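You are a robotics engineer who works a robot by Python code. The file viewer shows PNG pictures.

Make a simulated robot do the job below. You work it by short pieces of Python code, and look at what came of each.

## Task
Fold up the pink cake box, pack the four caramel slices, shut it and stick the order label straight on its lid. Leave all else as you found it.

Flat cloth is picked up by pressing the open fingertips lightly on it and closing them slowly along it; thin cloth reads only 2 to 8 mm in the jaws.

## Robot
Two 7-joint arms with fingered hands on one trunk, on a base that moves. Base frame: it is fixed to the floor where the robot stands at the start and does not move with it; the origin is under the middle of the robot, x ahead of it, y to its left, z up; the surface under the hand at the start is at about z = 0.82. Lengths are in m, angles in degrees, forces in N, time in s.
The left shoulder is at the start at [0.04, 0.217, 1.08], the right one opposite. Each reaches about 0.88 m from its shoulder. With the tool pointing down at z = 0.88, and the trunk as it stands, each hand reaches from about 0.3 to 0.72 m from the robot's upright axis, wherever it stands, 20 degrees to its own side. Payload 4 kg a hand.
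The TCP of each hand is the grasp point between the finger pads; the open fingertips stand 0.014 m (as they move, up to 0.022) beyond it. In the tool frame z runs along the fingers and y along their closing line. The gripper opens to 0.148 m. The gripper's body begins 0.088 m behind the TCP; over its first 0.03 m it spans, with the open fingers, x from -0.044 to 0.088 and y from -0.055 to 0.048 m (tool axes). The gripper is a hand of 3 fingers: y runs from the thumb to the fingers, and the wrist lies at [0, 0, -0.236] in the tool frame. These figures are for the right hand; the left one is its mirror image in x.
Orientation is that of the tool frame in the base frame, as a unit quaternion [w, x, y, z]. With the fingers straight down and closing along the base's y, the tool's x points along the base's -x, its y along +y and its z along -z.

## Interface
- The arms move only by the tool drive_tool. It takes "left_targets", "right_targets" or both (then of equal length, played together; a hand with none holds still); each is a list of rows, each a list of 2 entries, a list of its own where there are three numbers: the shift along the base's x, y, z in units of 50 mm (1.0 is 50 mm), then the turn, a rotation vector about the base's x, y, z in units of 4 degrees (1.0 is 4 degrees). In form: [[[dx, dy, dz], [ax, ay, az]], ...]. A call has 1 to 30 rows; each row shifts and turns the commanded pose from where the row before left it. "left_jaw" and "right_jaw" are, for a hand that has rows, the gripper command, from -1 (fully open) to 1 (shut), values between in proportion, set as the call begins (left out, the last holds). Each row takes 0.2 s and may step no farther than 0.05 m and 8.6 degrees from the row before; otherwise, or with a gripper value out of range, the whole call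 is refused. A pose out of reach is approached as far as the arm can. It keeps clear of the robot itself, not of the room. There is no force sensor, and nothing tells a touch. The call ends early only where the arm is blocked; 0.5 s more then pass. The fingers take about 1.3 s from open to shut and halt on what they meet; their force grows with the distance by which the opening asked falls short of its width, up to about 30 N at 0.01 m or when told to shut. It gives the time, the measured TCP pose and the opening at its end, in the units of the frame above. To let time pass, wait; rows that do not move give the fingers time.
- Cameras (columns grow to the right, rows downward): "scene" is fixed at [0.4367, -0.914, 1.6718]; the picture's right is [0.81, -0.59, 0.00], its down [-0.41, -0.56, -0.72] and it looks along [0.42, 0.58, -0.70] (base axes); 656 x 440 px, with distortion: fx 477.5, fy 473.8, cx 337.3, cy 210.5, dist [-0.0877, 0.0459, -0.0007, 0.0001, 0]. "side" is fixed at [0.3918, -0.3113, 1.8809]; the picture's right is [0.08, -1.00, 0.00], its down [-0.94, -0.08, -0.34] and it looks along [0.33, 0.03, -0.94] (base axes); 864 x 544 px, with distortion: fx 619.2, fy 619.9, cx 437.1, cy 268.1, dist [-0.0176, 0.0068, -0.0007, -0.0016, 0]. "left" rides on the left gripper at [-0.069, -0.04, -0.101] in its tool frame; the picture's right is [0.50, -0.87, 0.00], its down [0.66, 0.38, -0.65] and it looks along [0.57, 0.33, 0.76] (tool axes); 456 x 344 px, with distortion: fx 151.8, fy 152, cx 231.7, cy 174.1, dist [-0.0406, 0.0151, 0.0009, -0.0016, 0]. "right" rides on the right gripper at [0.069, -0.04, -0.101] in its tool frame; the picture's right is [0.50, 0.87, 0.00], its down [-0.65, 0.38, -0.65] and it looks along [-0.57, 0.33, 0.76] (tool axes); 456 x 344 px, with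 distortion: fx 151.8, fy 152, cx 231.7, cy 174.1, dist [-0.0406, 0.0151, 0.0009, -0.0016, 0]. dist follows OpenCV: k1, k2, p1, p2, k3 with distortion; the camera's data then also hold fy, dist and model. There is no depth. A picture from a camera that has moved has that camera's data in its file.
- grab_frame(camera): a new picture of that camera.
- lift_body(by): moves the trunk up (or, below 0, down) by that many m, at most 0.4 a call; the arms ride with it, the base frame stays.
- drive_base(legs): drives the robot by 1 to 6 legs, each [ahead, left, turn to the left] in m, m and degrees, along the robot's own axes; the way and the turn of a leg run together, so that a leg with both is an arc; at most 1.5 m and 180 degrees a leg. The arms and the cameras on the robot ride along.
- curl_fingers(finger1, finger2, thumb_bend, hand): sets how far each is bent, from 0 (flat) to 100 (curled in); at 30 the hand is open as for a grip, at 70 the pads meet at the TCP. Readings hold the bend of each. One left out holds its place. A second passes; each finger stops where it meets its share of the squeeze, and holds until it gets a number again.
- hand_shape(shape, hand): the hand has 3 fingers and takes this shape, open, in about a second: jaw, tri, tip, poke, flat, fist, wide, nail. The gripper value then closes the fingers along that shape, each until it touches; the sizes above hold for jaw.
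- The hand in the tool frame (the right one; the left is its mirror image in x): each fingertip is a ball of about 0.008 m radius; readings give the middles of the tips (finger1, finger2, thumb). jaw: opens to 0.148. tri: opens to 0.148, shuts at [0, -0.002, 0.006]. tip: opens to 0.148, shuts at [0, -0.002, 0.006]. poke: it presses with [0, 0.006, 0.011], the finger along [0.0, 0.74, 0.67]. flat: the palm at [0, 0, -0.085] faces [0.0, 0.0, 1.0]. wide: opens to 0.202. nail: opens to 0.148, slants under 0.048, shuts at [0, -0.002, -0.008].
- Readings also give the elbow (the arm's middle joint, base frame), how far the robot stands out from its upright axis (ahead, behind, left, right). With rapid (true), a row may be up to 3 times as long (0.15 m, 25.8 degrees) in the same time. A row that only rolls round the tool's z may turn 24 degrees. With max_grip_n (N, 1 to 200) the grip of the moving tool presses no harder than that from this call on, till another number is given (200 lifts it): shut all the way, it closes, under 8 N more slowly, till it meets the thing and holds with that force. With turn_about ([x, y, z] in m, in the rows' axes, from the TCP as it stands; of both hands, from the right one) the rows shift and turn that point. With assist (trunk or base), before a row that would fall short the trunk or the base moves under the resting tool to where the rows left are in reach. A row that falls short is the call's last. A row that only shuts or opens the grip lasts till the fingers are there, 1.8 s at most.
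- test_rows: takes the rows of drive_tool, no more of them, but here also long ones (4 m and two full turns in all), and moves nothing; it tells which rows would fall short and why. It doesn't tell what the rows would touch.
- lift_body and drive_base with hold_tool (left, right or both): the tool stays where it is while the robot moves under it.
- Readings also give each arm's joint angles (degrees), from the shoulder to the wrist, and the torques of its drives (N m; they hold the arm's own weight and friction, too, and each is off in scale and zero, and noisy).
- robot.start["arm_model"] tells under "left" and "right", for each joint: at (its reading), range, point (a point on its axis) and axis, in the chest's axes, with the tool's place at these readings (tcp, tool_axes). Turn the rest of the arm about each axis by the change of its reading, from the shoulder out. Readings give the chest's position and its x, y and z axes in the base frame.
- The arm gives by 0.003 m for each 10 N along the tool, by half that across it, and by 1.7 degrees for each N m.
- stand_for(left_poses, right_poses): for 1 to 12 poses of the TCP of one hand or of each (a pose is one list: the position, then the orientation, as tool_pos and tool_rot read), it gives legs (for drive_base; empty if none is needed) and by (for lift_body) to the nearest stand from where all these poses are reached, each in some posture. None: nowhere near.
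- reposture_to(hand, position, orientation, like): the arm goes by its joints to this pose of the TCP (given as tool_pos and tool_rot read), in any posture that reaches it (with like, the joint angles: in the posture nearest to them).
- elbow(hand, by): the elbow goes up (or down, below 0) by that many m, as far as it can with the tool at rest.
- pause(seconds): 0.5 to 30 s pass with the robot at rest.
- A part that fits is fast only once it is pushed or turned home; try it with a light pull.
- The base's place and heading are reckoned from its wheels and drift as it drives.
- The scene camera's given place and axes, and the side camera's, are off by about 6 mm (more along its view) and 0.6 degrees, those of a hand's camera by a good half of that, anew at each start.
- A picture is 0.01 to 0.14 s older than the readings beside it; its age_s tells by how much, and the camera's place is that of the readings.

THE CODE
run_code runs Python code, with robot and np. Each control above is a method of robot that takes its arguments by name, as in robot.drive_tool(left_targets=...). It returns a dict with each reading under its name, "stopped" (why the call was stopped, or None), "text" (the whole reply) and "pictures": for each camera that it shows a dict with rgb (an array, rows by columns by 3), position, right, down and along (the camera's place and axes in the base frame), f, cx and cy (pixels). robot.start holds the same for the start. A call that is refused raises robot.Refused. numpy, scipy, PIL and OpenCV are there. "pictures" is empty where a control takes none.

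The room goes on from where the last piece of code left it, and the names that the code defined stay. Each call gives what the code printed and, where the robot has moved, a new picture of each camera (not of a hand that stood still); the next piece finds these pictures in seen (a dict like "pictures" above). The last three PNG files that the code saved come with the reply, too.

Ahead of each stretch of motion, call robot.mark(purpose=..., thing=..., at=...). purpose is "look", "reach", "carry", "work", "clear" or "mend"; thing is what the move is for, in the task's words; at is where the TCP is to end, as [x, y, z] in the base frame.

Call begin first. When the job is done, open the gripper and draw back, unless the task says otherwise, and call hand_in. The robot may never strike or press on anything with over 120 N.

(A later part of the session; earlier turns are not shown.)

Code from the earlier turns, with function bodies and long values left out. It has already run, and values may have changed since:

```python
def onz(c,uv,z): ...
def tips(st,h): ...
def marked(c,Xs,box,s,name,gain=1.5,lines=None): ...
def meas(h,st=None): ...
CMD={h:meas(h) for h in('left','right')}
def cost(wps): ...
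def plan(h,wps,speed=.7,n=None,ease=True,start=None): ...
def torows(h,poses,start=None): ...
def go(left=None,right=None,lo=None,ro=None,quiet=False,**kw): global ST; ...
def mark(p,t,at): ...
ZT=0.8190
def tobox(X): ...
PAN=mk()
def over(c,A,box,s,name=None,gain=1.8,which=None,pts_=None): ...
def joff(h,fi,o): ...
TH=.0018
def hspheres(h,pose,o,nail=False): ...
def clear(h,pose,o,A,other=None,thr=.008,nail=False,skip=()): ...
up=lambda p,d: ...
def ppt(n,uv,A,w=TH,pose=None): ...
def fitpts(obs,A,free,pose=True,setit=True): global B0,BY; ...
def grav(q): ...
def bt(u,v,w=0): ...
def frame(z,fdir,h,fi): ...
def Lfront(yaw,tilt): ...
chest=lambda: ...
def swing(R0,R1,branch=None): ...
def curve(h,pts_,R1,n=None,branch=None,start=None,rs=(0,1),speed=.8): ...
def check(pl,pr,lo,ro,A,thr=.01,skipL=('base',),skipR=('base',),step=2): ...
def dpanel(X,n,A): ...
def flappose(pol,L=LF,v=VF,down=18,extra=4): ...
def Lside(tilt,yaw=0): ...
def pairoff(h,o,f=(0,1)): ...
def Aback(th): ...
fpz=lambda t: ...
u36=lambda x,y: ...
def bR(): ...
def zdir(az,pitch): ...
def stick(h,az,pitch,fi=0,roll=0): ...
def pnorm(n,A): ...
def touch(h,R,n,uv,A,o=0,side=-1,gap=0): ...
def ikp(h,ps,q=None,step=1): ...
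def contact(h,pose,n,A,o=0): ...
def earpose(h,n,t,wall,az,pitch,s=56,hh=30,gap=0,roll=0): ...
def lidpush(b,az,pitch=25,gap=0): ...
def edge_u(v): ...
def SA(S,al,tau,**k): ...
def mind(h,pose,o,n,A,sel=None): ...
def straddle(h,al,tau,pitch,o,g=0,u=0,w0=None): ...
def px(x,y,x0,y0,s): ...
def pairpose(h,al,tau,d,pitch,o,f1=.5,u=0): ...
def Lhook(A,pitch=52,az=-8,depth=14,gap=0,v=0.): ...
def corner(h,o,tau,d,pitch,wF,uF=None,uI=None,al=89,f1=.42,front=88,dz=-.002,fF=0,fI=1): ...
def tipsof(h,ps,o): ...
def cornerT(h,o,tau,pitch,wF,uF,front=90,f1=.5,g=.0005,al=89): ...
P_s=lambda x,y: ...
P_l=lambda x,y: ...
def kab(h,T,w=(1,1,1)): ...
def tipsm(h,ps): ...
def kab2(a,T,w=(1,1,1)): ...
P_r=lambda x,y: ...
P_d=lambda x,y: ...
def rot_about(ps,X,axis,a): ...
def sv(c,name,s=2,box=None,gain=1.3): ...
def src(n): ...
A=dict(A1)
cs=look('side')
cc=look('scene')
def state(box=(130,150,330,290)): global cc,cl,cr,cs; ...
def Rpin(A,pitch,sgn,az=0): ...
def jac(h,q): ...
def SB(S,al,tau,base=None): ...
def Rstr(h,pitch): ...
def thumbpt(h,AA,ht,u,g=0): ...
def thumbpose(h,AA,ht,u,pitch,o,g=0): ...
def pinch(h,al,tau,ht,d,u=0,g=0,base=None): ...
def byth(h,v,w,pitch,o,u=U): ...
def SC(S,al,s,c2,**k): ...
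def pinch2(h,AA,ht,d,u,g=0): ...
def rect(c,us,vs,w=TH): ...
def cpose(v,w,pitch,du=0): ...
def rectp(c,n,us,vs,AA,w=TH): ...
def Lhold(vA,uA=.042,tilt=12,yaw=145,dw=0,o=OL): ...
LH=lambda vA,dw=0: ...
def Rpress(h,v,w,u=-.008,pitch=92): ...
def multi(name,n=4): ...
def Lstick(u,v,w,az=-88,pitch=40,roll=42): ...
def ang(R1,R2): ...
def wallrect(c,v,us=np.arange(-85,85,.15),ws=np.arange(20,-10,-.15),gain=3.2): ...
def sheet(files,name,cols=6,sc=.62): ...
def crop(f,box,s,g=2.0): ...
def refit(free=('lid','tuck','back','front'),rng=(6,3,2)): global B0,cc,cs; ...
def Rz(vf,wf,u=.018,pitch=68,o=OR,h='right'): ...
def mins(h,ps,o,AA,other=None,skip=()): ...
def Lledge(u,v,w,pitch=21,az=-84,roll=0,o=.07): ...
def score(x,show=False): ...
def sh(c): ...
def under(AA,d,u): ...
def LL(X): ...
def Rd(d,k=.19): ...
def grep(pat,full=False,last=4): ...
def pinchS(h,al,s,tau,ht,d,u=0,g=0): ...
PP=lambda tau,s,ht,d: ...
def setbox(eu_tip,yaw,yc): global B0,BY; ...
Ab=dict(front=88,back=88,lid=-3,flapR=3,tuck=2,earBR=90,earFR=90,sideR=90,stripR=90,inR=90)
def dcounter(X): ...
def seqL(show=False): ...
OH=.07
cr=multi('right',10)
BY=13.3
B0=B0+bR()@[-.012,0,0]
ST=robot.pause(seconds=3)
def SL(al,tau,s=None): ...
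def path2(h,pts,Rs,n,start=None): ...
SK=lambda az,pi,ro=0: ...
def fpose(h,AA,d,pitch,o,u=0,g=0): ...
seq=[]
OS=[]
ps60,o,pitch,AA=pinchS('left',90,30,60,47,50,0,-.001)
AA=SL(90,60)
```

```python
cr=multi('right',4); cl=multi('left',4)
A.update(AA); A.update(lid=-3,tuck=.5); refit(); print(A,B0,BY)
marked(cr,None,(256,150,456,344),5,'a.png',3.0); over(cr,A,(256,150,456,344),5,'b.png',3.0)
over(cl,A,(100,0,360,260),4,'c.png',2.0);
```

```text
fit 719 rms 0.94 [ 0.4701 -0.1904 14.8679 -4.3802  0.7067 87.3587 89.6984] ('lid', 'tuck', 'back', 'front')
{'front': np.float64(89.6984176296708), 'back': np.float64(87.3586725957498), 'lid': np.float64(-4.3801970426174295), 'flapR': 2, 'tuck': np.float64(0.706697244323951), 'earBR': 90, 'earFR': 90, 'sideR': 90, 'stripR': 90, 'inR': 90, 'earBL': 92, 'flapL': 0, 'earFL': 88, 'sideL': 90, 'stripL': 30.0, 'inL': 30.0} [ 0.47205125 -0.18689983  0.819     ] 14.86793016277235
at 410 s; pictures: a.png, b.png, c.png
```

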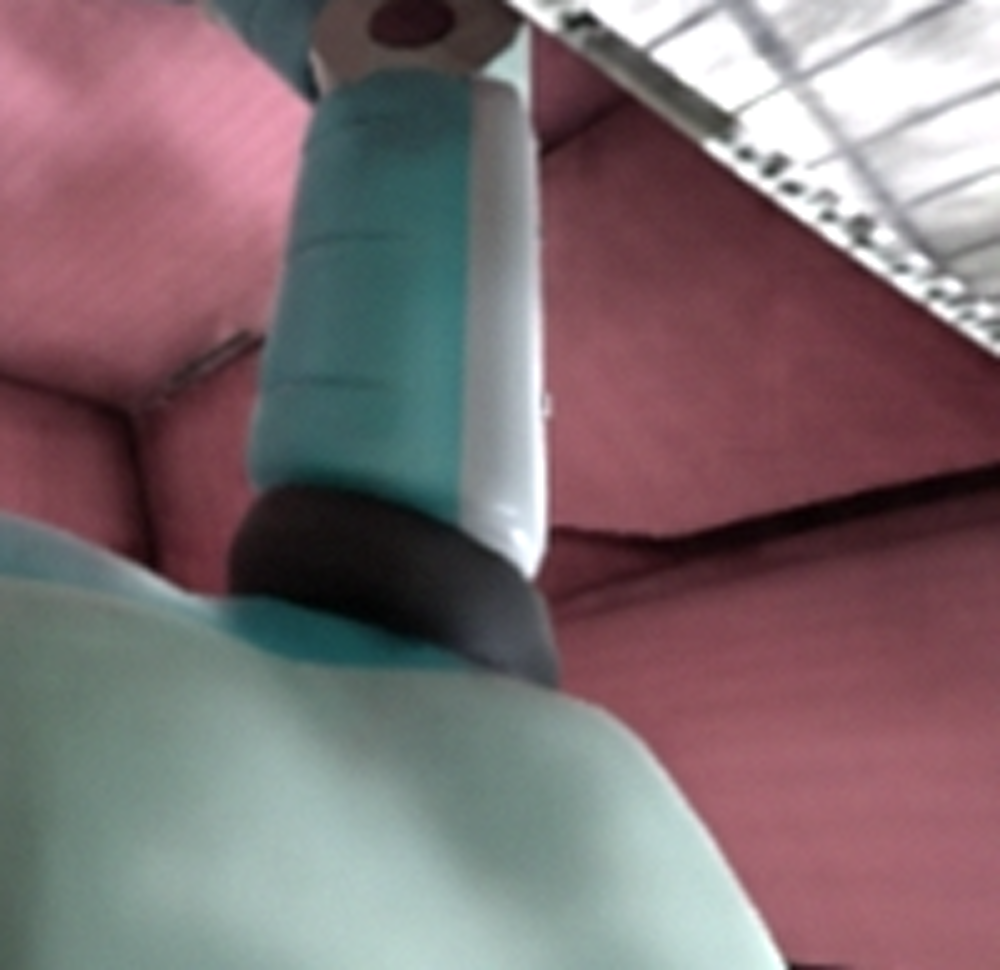

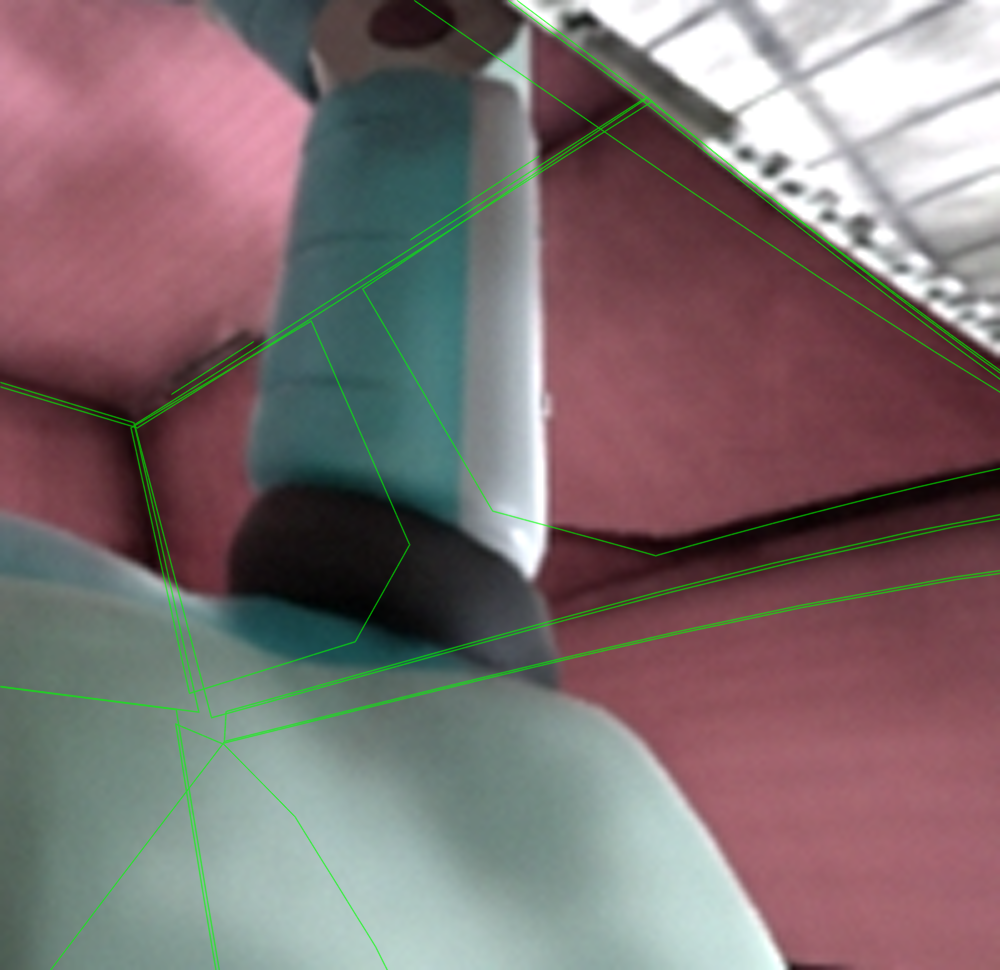

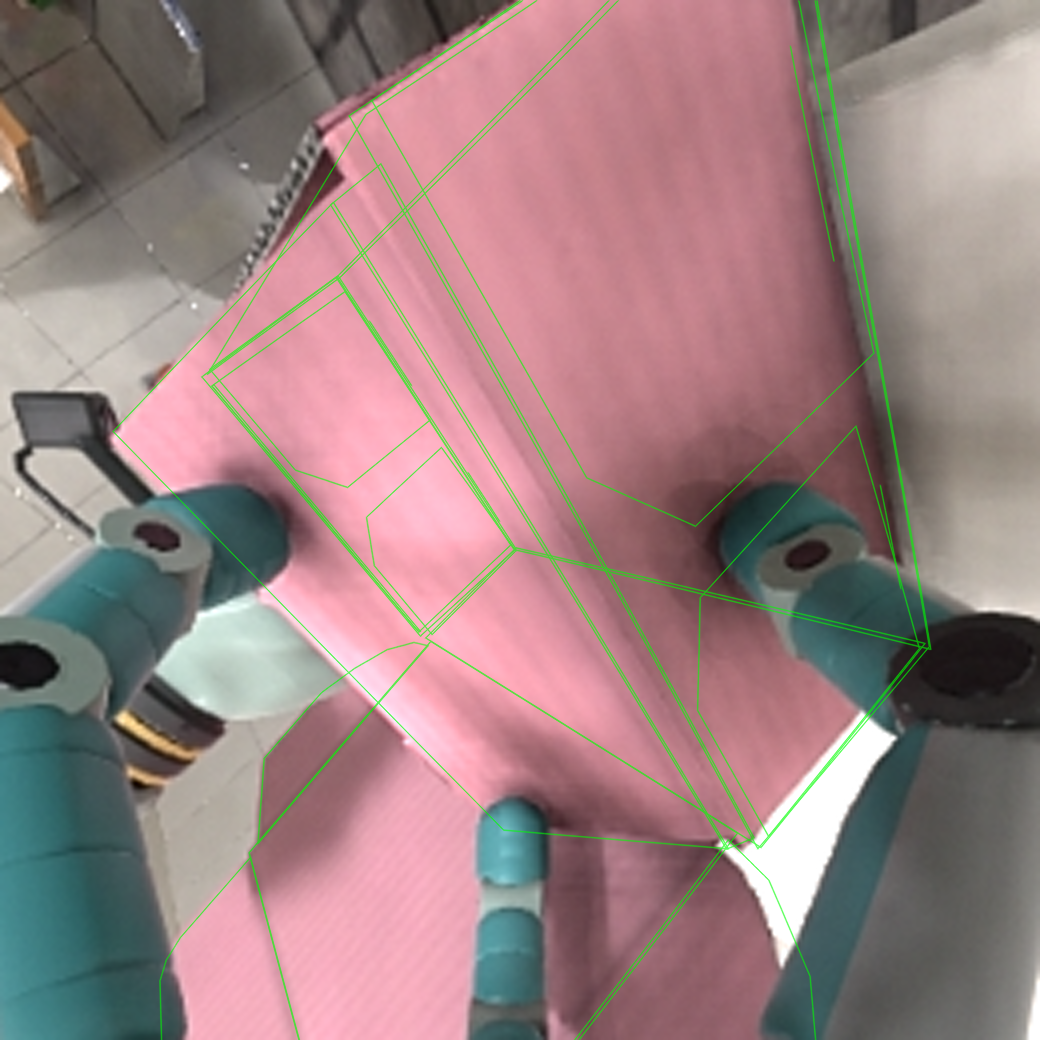

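```python
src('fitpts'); print({k:PAN[k] for k in ('sideL','stripL','inL')})
marked(cl,None,(160,10,230,70),14,'a.png',2.0); marked(cl,None,(250,130,340,230),10,'b.png',2.0); marked(cl,None,(270,0,350,150),7,'c.png',2.0);
```

```text
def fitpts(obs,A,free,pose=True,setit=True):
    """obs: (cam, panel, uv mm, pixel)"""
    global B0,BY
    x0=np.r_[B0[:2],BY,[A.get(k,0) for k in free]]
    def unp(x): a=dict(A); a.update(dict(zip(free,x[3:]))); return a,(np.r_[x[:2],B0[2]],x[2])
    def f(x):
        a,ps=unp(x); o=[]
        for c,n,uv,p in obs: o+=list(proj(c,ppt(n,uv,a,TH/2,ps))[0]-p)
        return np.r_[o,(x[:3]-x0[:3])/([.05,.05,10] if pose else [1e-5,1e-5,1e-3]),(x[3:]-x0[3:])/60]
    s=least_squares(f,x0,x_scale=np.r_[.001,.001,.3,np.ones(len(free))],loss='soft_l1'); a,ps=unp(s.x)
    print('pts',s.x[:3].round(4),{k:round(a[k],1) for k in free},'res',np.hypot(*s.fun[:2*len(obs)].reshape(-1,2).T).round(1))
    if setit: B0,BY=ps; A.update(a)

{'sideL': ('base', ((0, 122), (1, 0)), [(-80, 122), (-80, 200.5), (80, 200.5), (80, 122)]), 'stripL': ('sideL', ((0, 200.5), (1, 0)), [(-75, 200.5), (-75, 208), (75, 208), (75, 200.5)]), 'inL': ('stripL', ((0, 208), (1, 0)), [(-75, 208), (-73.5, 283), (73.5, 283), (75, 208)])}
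at 410 s; pictures: a.png, b.png, c.png
```

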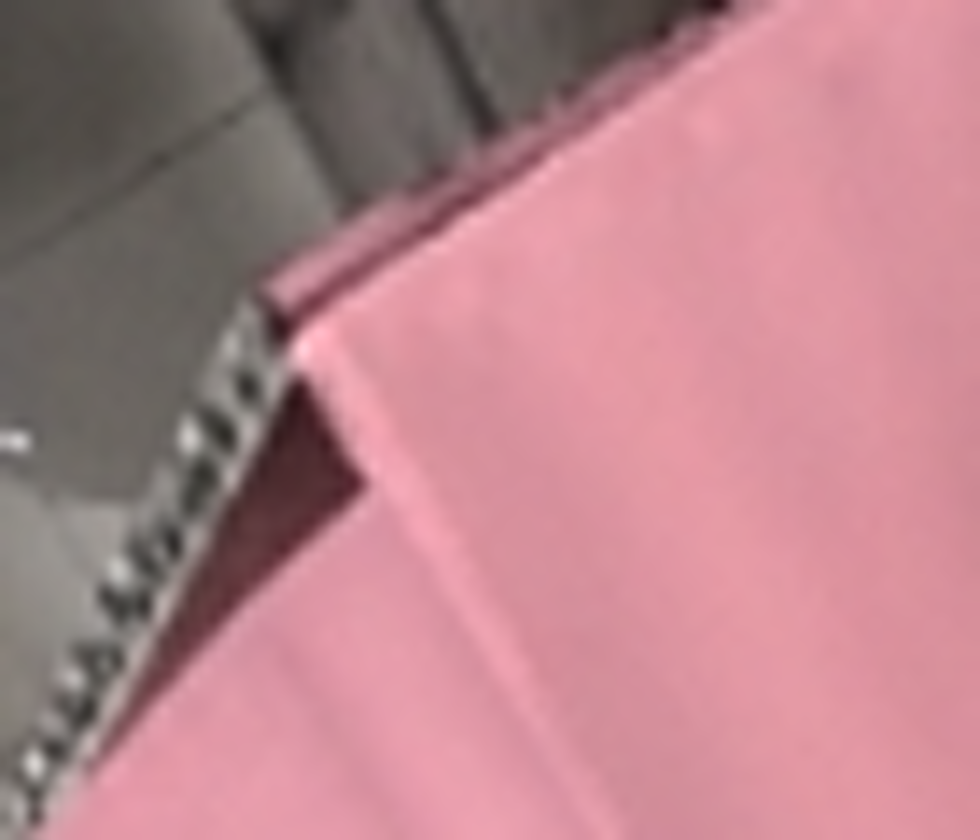

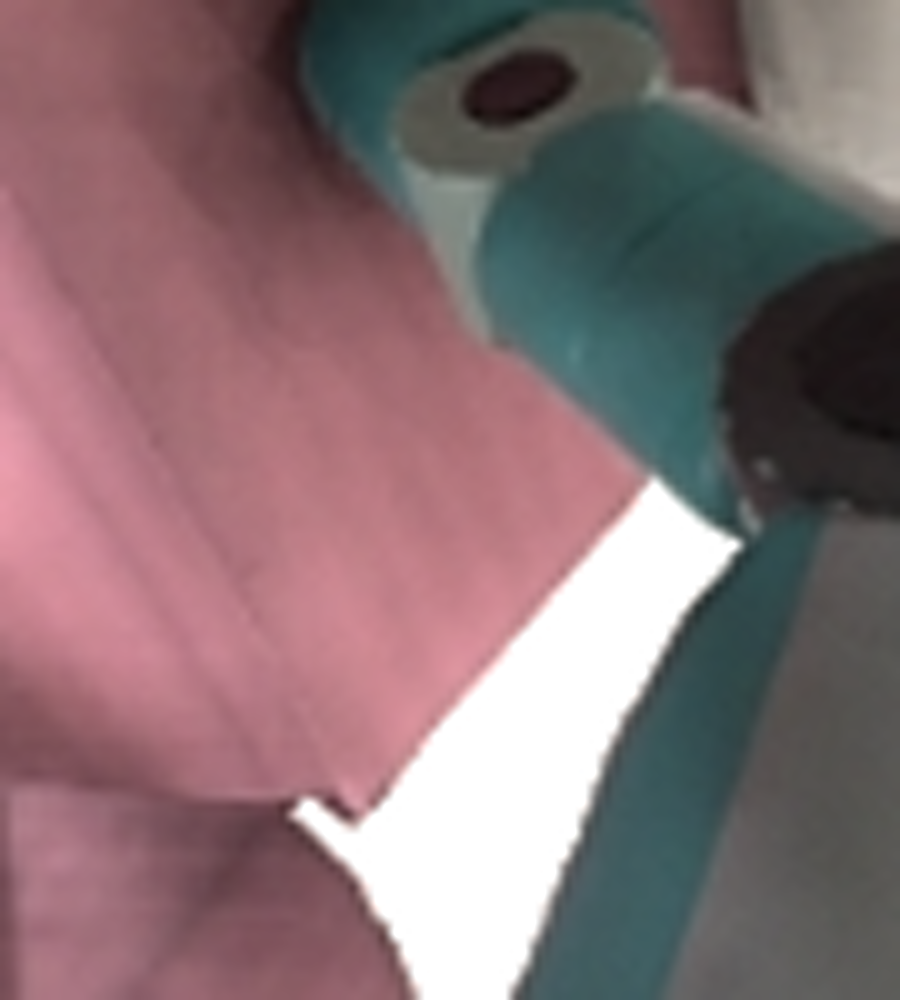

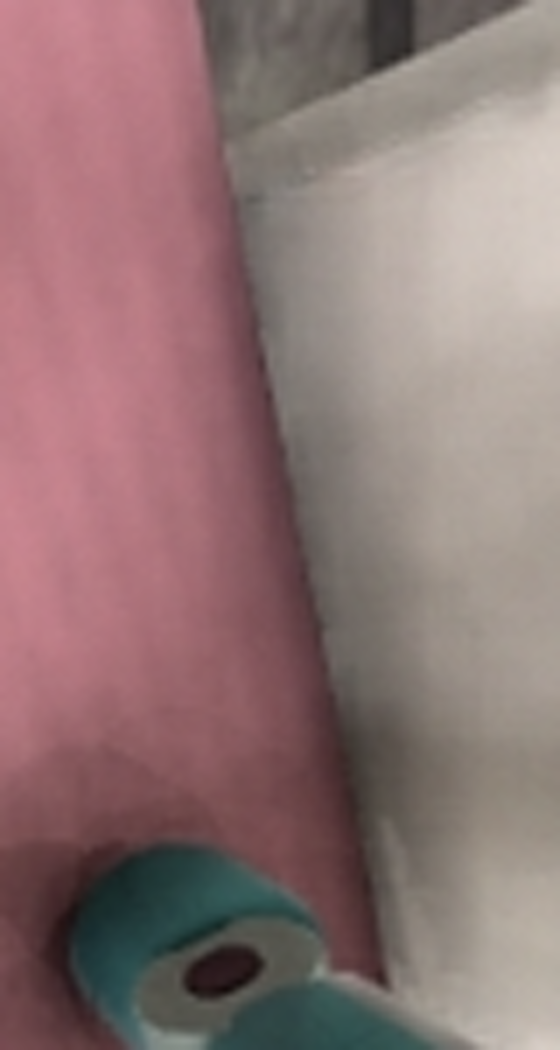

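```python
obs=[(cl,'sideL',(-80,200.5),px(310,345,160,10,14)),(cl,'sideL',(80,200.5),px(362,815,250,130,10)),(cl,'inL',(-73.5,283),px(110,435,100,0,4)),(cl,'stripL',(-75,200.5),px(375,480,160,10,14))]
fitpts(obs,A,['sideL','inL'],pose=True,setit=False)
fitpts(obs,A,['sideL','inL'],pose=False,setit=False)
fitpts(obs,A,['inL'],pose=True,setit=False); print(B0,BY)
for p in [(198,0),(235,190),(388,985)]:
    print((tobox(onz(cl,px(*p,270,0,7),ZT+.002))*1000).round(1))
```

```text
pts [ 0.4754 -0.193  16.2181] {'sideL': np.float64(89.9), 'inL': np.float64(29.8)} res [1.5 1.8 0.8 1.6]
pts [ 0.4721 -0.1869 14.8679] {'sideL': np.float64(94.5), 'inL': np.float64(24.8)} res [2.7 2.1 0.1 4.9]
pts [ 0.4753 -0.1929 16.2179] {'inL': np.float64(29.7)} res [1.5 1.8 0.8 1.6]
[ 0.47205125 -0.18689983  0.819     ] 14.86793016277235
[-63.2 118.5   2. ]
[-49.3 118.7   2. ]
[ 49.  118.4   2. ]
at 410 s; pictures: none, as the robot has not moved
```

```python
B0=B0+bR()@[0,-.0035,0]
gb=-.0008
PP=lambda tau,s,ht,d: pinchS('left',90,s,tau,ht,d,0,gb)
for a in [(78,39,46,53),(95,48,45,56),(110,55,44,56),(125,62,43,56),(142,71,39,56),(160,80,33,57)]:
    ps,o,pi,AA=PP(*a); print(a,(tobox(ps[0])*1000).round(1),round(o,4),round(pi,1),clear('left',ps,o,AA,(meas('right'),OH),thr=.012,skip=('inL','sideL')))
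ps,o,pi,AA=PP(95,48,45,56)
pb=plan('left',[PP(78,39,46,53)[0],ps],n=6,ease=False)
mark('work','pink cake box (roll the left inner wall over)',ps[0])
go(pb,lo=.096)
state(); print(ST['left_tips'] if 'left_tips' in ST else '')
over(sh(cs),AA,(200,300,400,510),4,'a.png'); cl=multi('left',3); over(cl,AA,(100,0,360,260),4,'c.png',2.0); marked(cr,None,(256,150,456,344),4,'b.png',3.0);
```

```text
(78, 39, 46, 53) [-0.  91.9 90.2] 0.0993 47.6 earFL:f2d 2 | earBL:f2d 7
(95, 48, 45, 56) [ 0.  85.9 79.6] 0.095 59.0 earFL:f2d 2 | earBL:f2d 7
(110, 55, 44, 56) [-0.  85.2 69.3] 0.086 68.3 earFL:f2d 2 | earBL:f2d 7
(125, 62, 43, 56) [-0.  87.  59.4] 0.0753 77.8 earFL:f2d 2 | earBL:f2d 7
(142, 71, 39, 56) [ 0.  92.1 48.2] 0.0615 86.6 earFL:f2d 1 | earBL:f2d 6 | hand:wrist 8
(160, 80, 33, 57) [ -0.  100.1  37.5] 0.0438 94.6 earFL:f2d 1 | earBL:f2d 6 | hand:wrist -17
left pos [ 0.4539 -0.1074  0.8991] err [ 3.  -0.2  0.5] ang 0.4 open 0.09 bend [46.0, 46.0, 45.0] q [108.6, 42.1, -111.0, 112.6, -86.5, 55.4, 148.2] 
   tips [[-0.0452, 0.0275, 0.006], [0.0457, 0.0265, 0.0064], [0.0002, -0.0548, 0.0052]] tq [13.93, -2.25, 6.23, 0.62, 0.36, -0.75, 0.0]
L [[-42.3, 58.1, 88.8], [48.6, 59.1, 88.3], [3.0, 129.5, 47.7]] [46.0, 46.0, 45.0]
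R [[-57.4, -5.7, 13.6], [17.8, -5.8, 14.2], [-20.2, -71.4, 13.3]] [51.0, 51.0, 51.0]
at 411 s; pictures: scene, left, side, a.png, c.png, b.png
```

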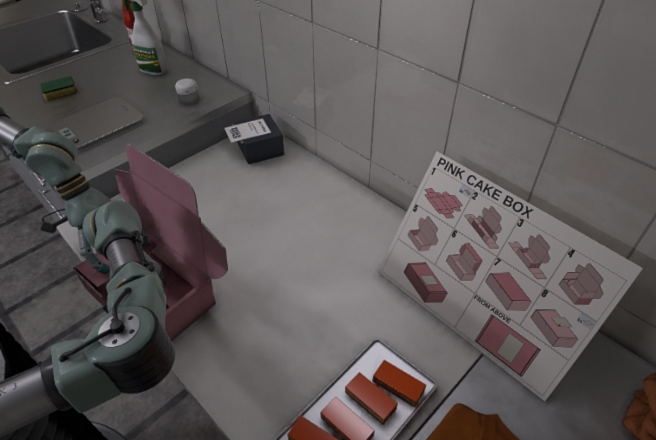

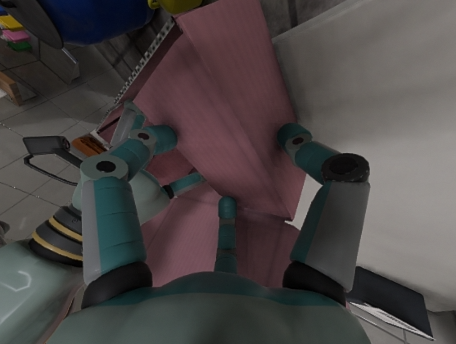

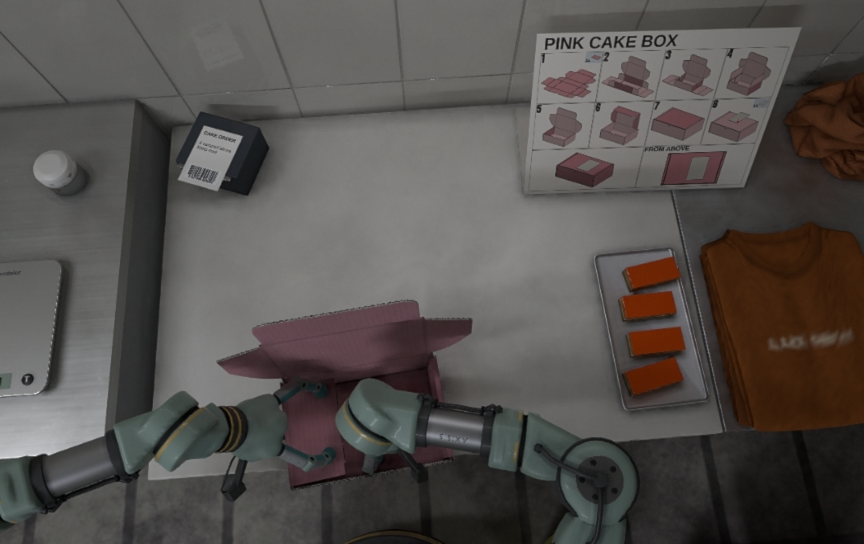

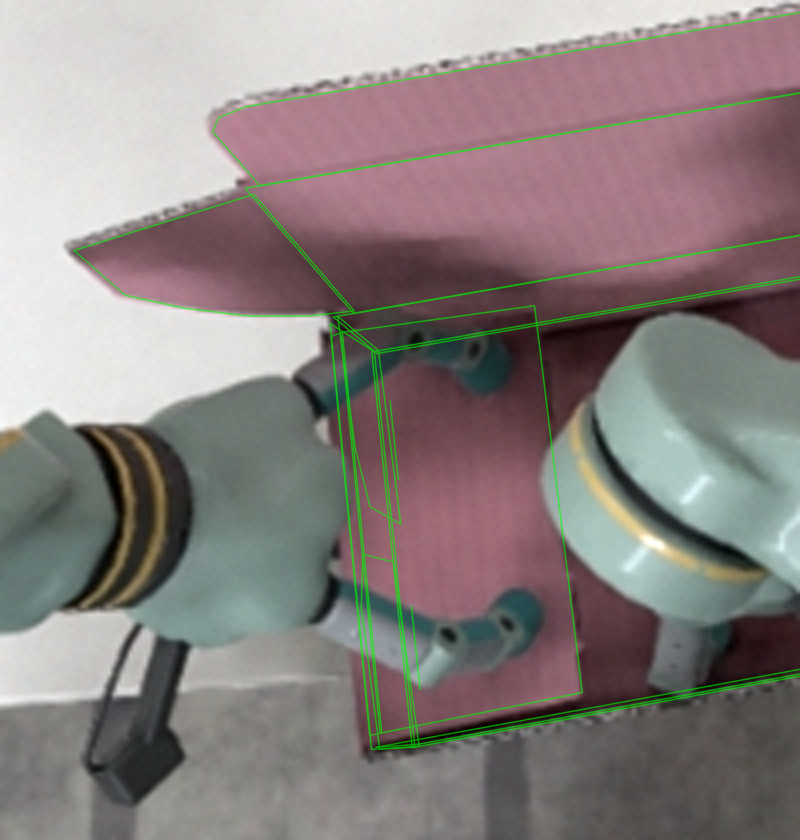

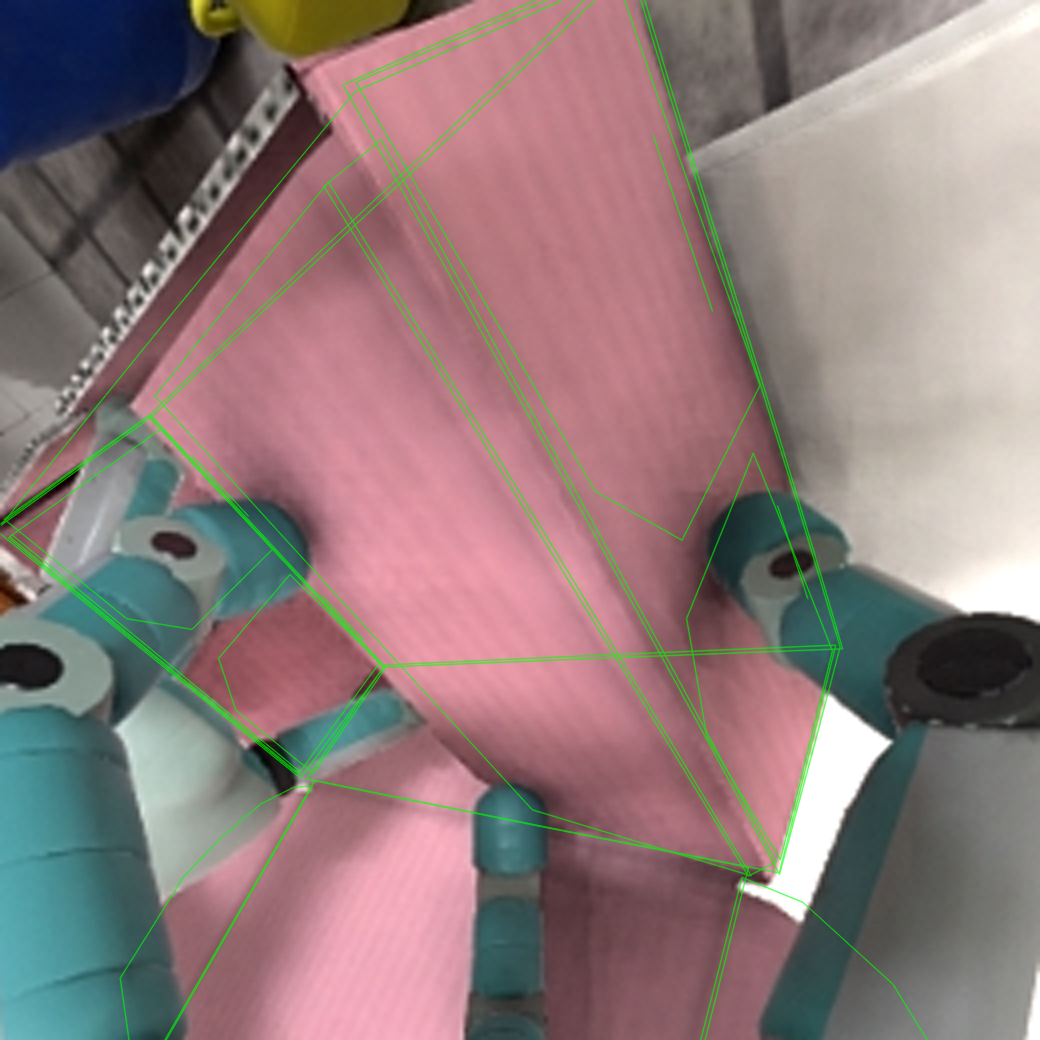

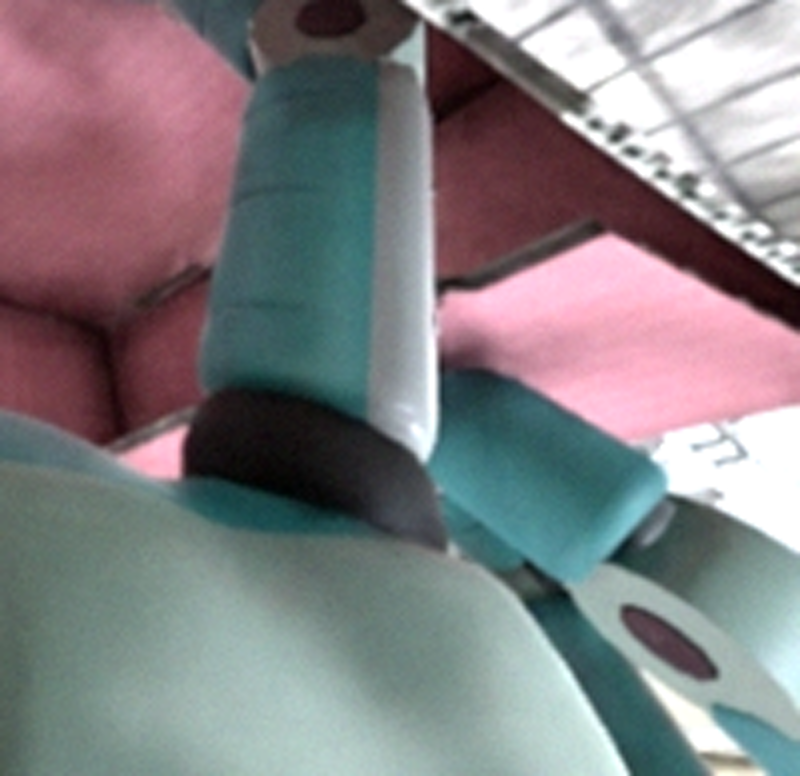

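```python
ps,o,pi,AA=PP(125,62,43,56)
pb=plan('left',[PP(110,55,44,56)[0],ps],n=6,ease=False)
go(pb+[ps],lo=.078)
state()
over(sh(cs),AA,(200,300,400,510),4,'a.png'); cl=multi('left',3); over(cl,AA,(100,0,360,260),4,'c.png',2.0); marked(cr,None,(256,150,456,344),4,'b.png',3.0);
```

```text
left pos [ 0.4538 -0.1082  0.8799] err [ 3.2 -2.   1.5] ang 0.5 open 0.0739 bend [51.0, 51.0, 49.0] q [114.1, 29.3, -117.6, 107.8, -90.8, 67.9, 151.8] 
   tips [[-0.0373, 0.0221, 0.0062], [0.0368, 0.0224, 0.006], [0.0005, -0.0454, 0.0057]] tq [13.99, -0.6, 5.46, 0.48, 0.31, -0.5, -0.05]
L [[-34.6, 61.1, 59.3], [39.5, 61.4, 59.9], [2.8, 127.5, 45.8]] [51.0, 51.0, 49.0]
R [[-56.6, -6.3, 13.6], [18.0, -6.0, 13.9], [-20.2, -71.6, 13.1]] [51.0, 51.0, 51.0]
at 413 s; pictures: scene, left, side, a.png, c.png, b.png
```

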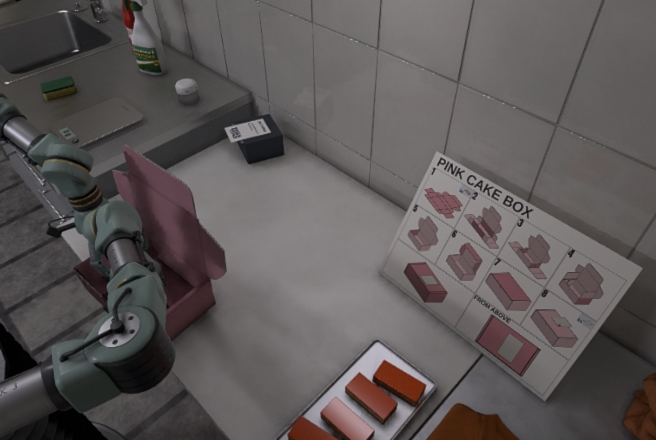

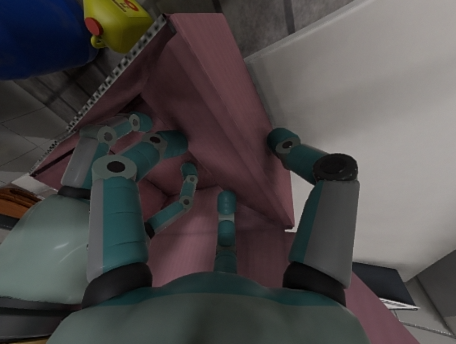

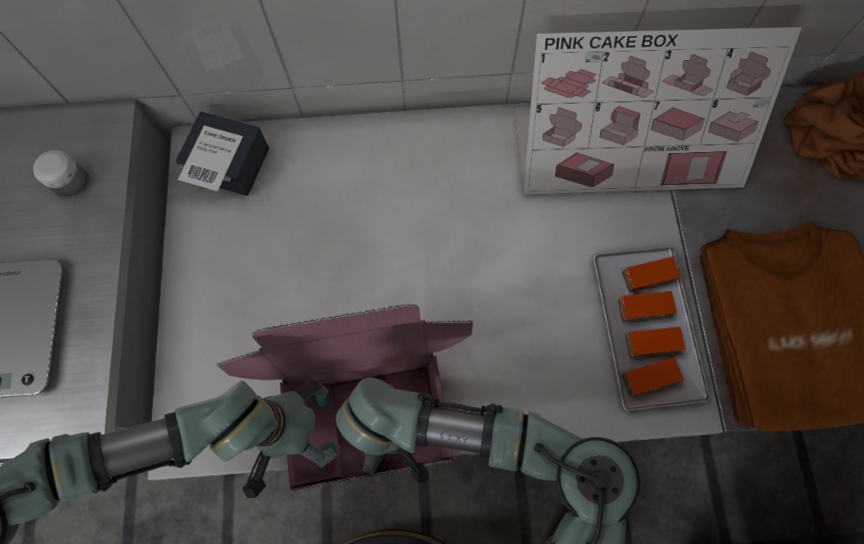

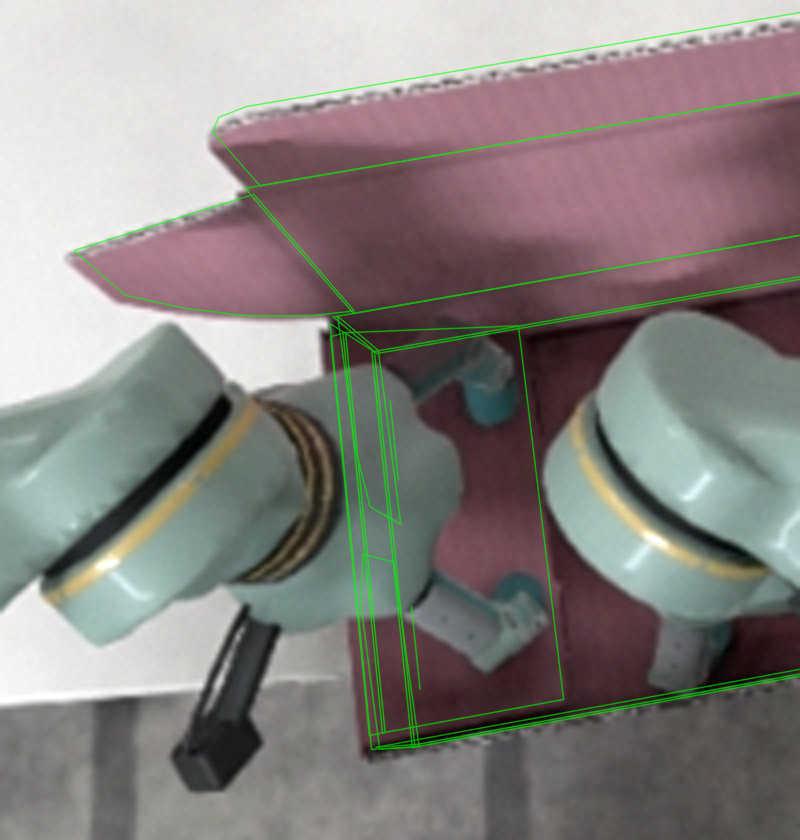

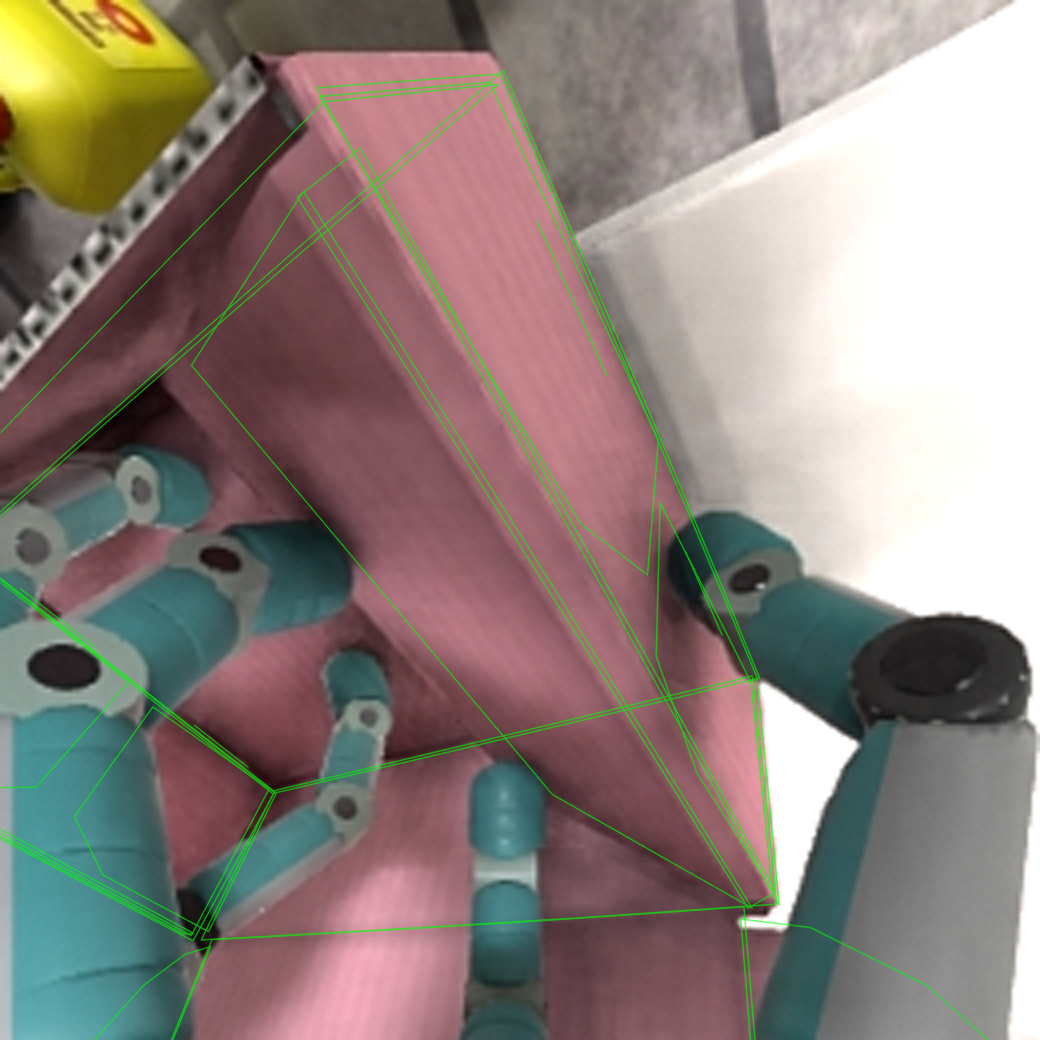

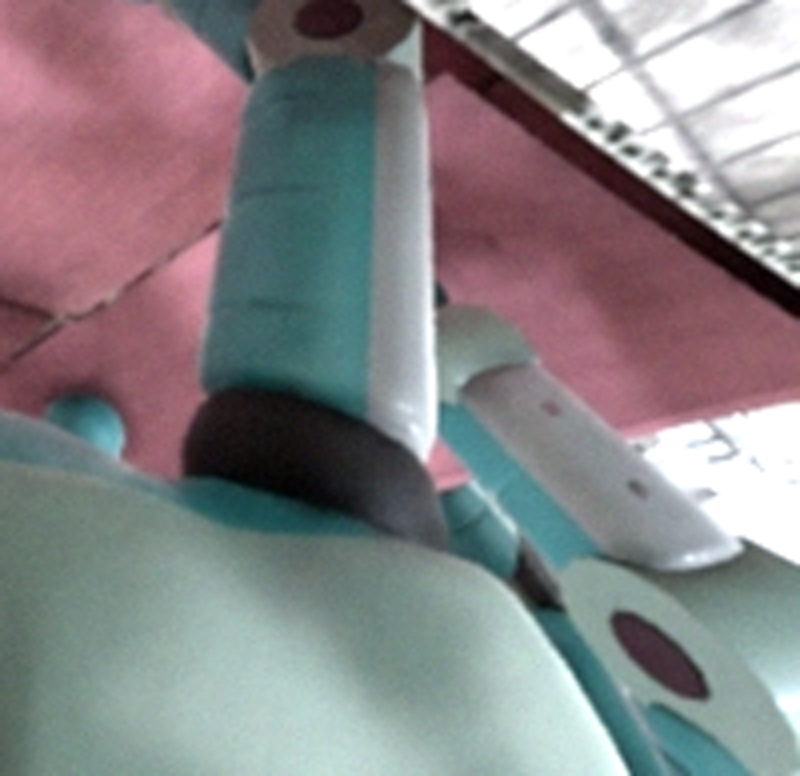

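```python
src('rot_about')
Th=tips(ST,'right')[2]; pr0=CMD['right']; Tc=pr0[0]+pr0[1]@joff('right',2,OH)
pr1=up(rot_about(pr0,Tc,bR()[:,0],11),[0,0,.004]); print(bR().T@pr1[1][:,2],(tobox(pr1[0])*1000).round())
ps,o,pi,AA=PP(160,80,33,57)
pb=plan('left',[PP(142,71,39,56)[0],ps],n=8,ease=False); pr=plan('right',[pr1],n=5)
check(pb,pr,.06,OH,AA,thr=.012,skipL=('base','inL','sideL','earFL','earBL','stripL'))
print(robot.test_rows(left_targets=torows('left',pb),right_targets=torows('right',pr+[pr1]*3))['text'][:200])
print(grep('PP\\(160',True,3))
```

```text
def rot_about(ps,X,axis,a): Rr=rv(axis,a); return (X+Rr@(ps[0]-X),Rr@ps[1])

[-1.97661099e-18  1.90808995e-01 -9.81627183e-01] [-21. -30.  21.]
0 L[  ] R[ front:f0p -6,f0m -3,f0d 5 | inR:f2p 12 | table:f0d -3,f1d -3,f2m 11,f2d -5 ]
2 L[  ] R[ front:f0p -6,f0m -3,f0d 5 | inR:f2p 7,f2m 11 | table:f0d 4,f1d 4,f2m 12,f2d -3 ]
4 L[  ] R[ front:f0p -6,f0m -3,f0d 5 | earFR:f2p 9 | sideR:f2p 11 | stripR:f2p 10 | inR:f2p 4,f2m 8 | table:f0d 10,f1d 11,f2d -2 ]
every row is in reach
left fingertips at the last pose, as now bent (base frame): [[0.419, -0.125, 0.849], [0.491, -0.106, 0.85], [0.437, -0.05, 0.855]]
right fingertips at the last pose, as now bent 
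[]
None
at 413 s; pictures: scene, side
```

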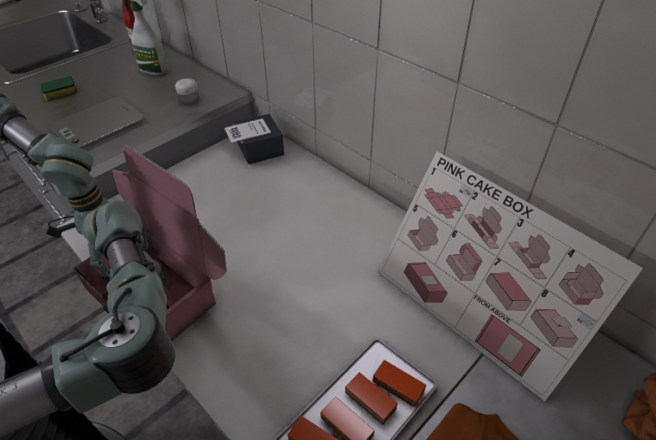

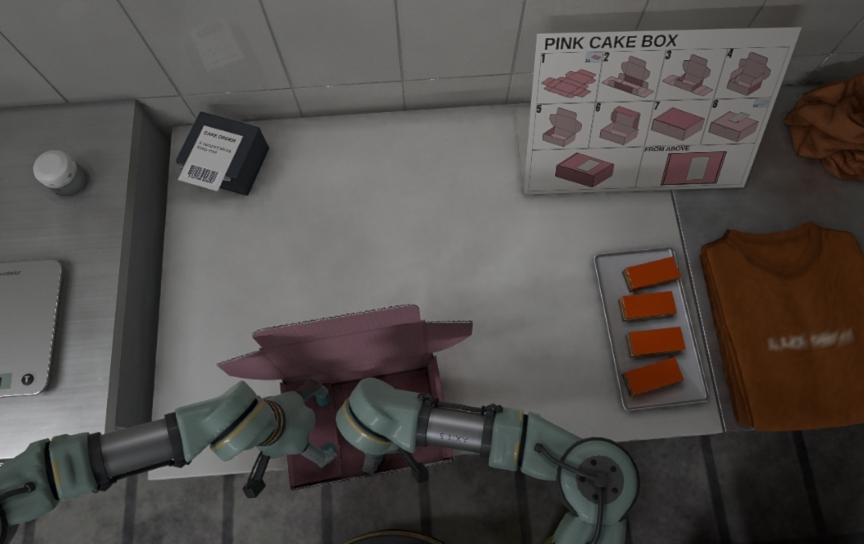

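```python
pr1=up(rot_about(pr0,Tc,bR()[:,0],9),[0,0,.0035]); pr=plan('right',[pr1],n=4)
go(pb,pr,lo=.046)
state()
over(sh(cs),AA,(200,300,400,510),4,'a.png'); cl=multi('left',3); over(cl,AA,(100,0,360,260),4,'c.png',2.0); cr=multi('right',3); marked(cr,None,(256,130,456,344),4,'b.png',3.0);
```

```text
left pos [ 0.4489 -0.0981  0.8595] err [ 1.6 -4.6  3. ] ang 0.8 open 0.04 bend [61.0, 62.0, 59.0] q [115.6, 18.1, -123.9, 102.6, -92.5, 77.8, 150.6] 
   tips [[-0.0193, 0.0153, 0.0046], [0.0188, 0.0154, 0.0054], [-0.0001, -0.0271, 0.005]] tq [15.42, 2.0, 2.78, 0.3, 0.12, 0.85, -0.06]
right pos [ 0.4603 -0.2229  0.8437] err [-0.1  0.9  6. ] ang 0.4 open 0.0693 bend [51.0, 51.0, 51.0] q [90.9, 22.9, -91.3, 100.8, -115.9, 96.8, 128.0] 
   tips [[0.037, 0.0212, 0.0056], [-0.0364, 0.0207, 0.0059], [0.0004, -0.0415, 0.0067]] tq [10.99, 1.22, 0.93, -0.09, -0.18, 0.44, -0.01]
L [[-18.8, 80.4, 34.6], [19.3, 80.3, 34.2], [0.4, 122.7, 37.5]] [61.0, 62.0, 59.0]
R [[-57.6, -6.5, 22.2], [15.8, -6.9, 22.1], [-20.9, -68.3, 11.8]] [51.0, 51.0, 51.0]
at 416 s; pictures: scene, right, left, side, a.png, c.png, b.png
```

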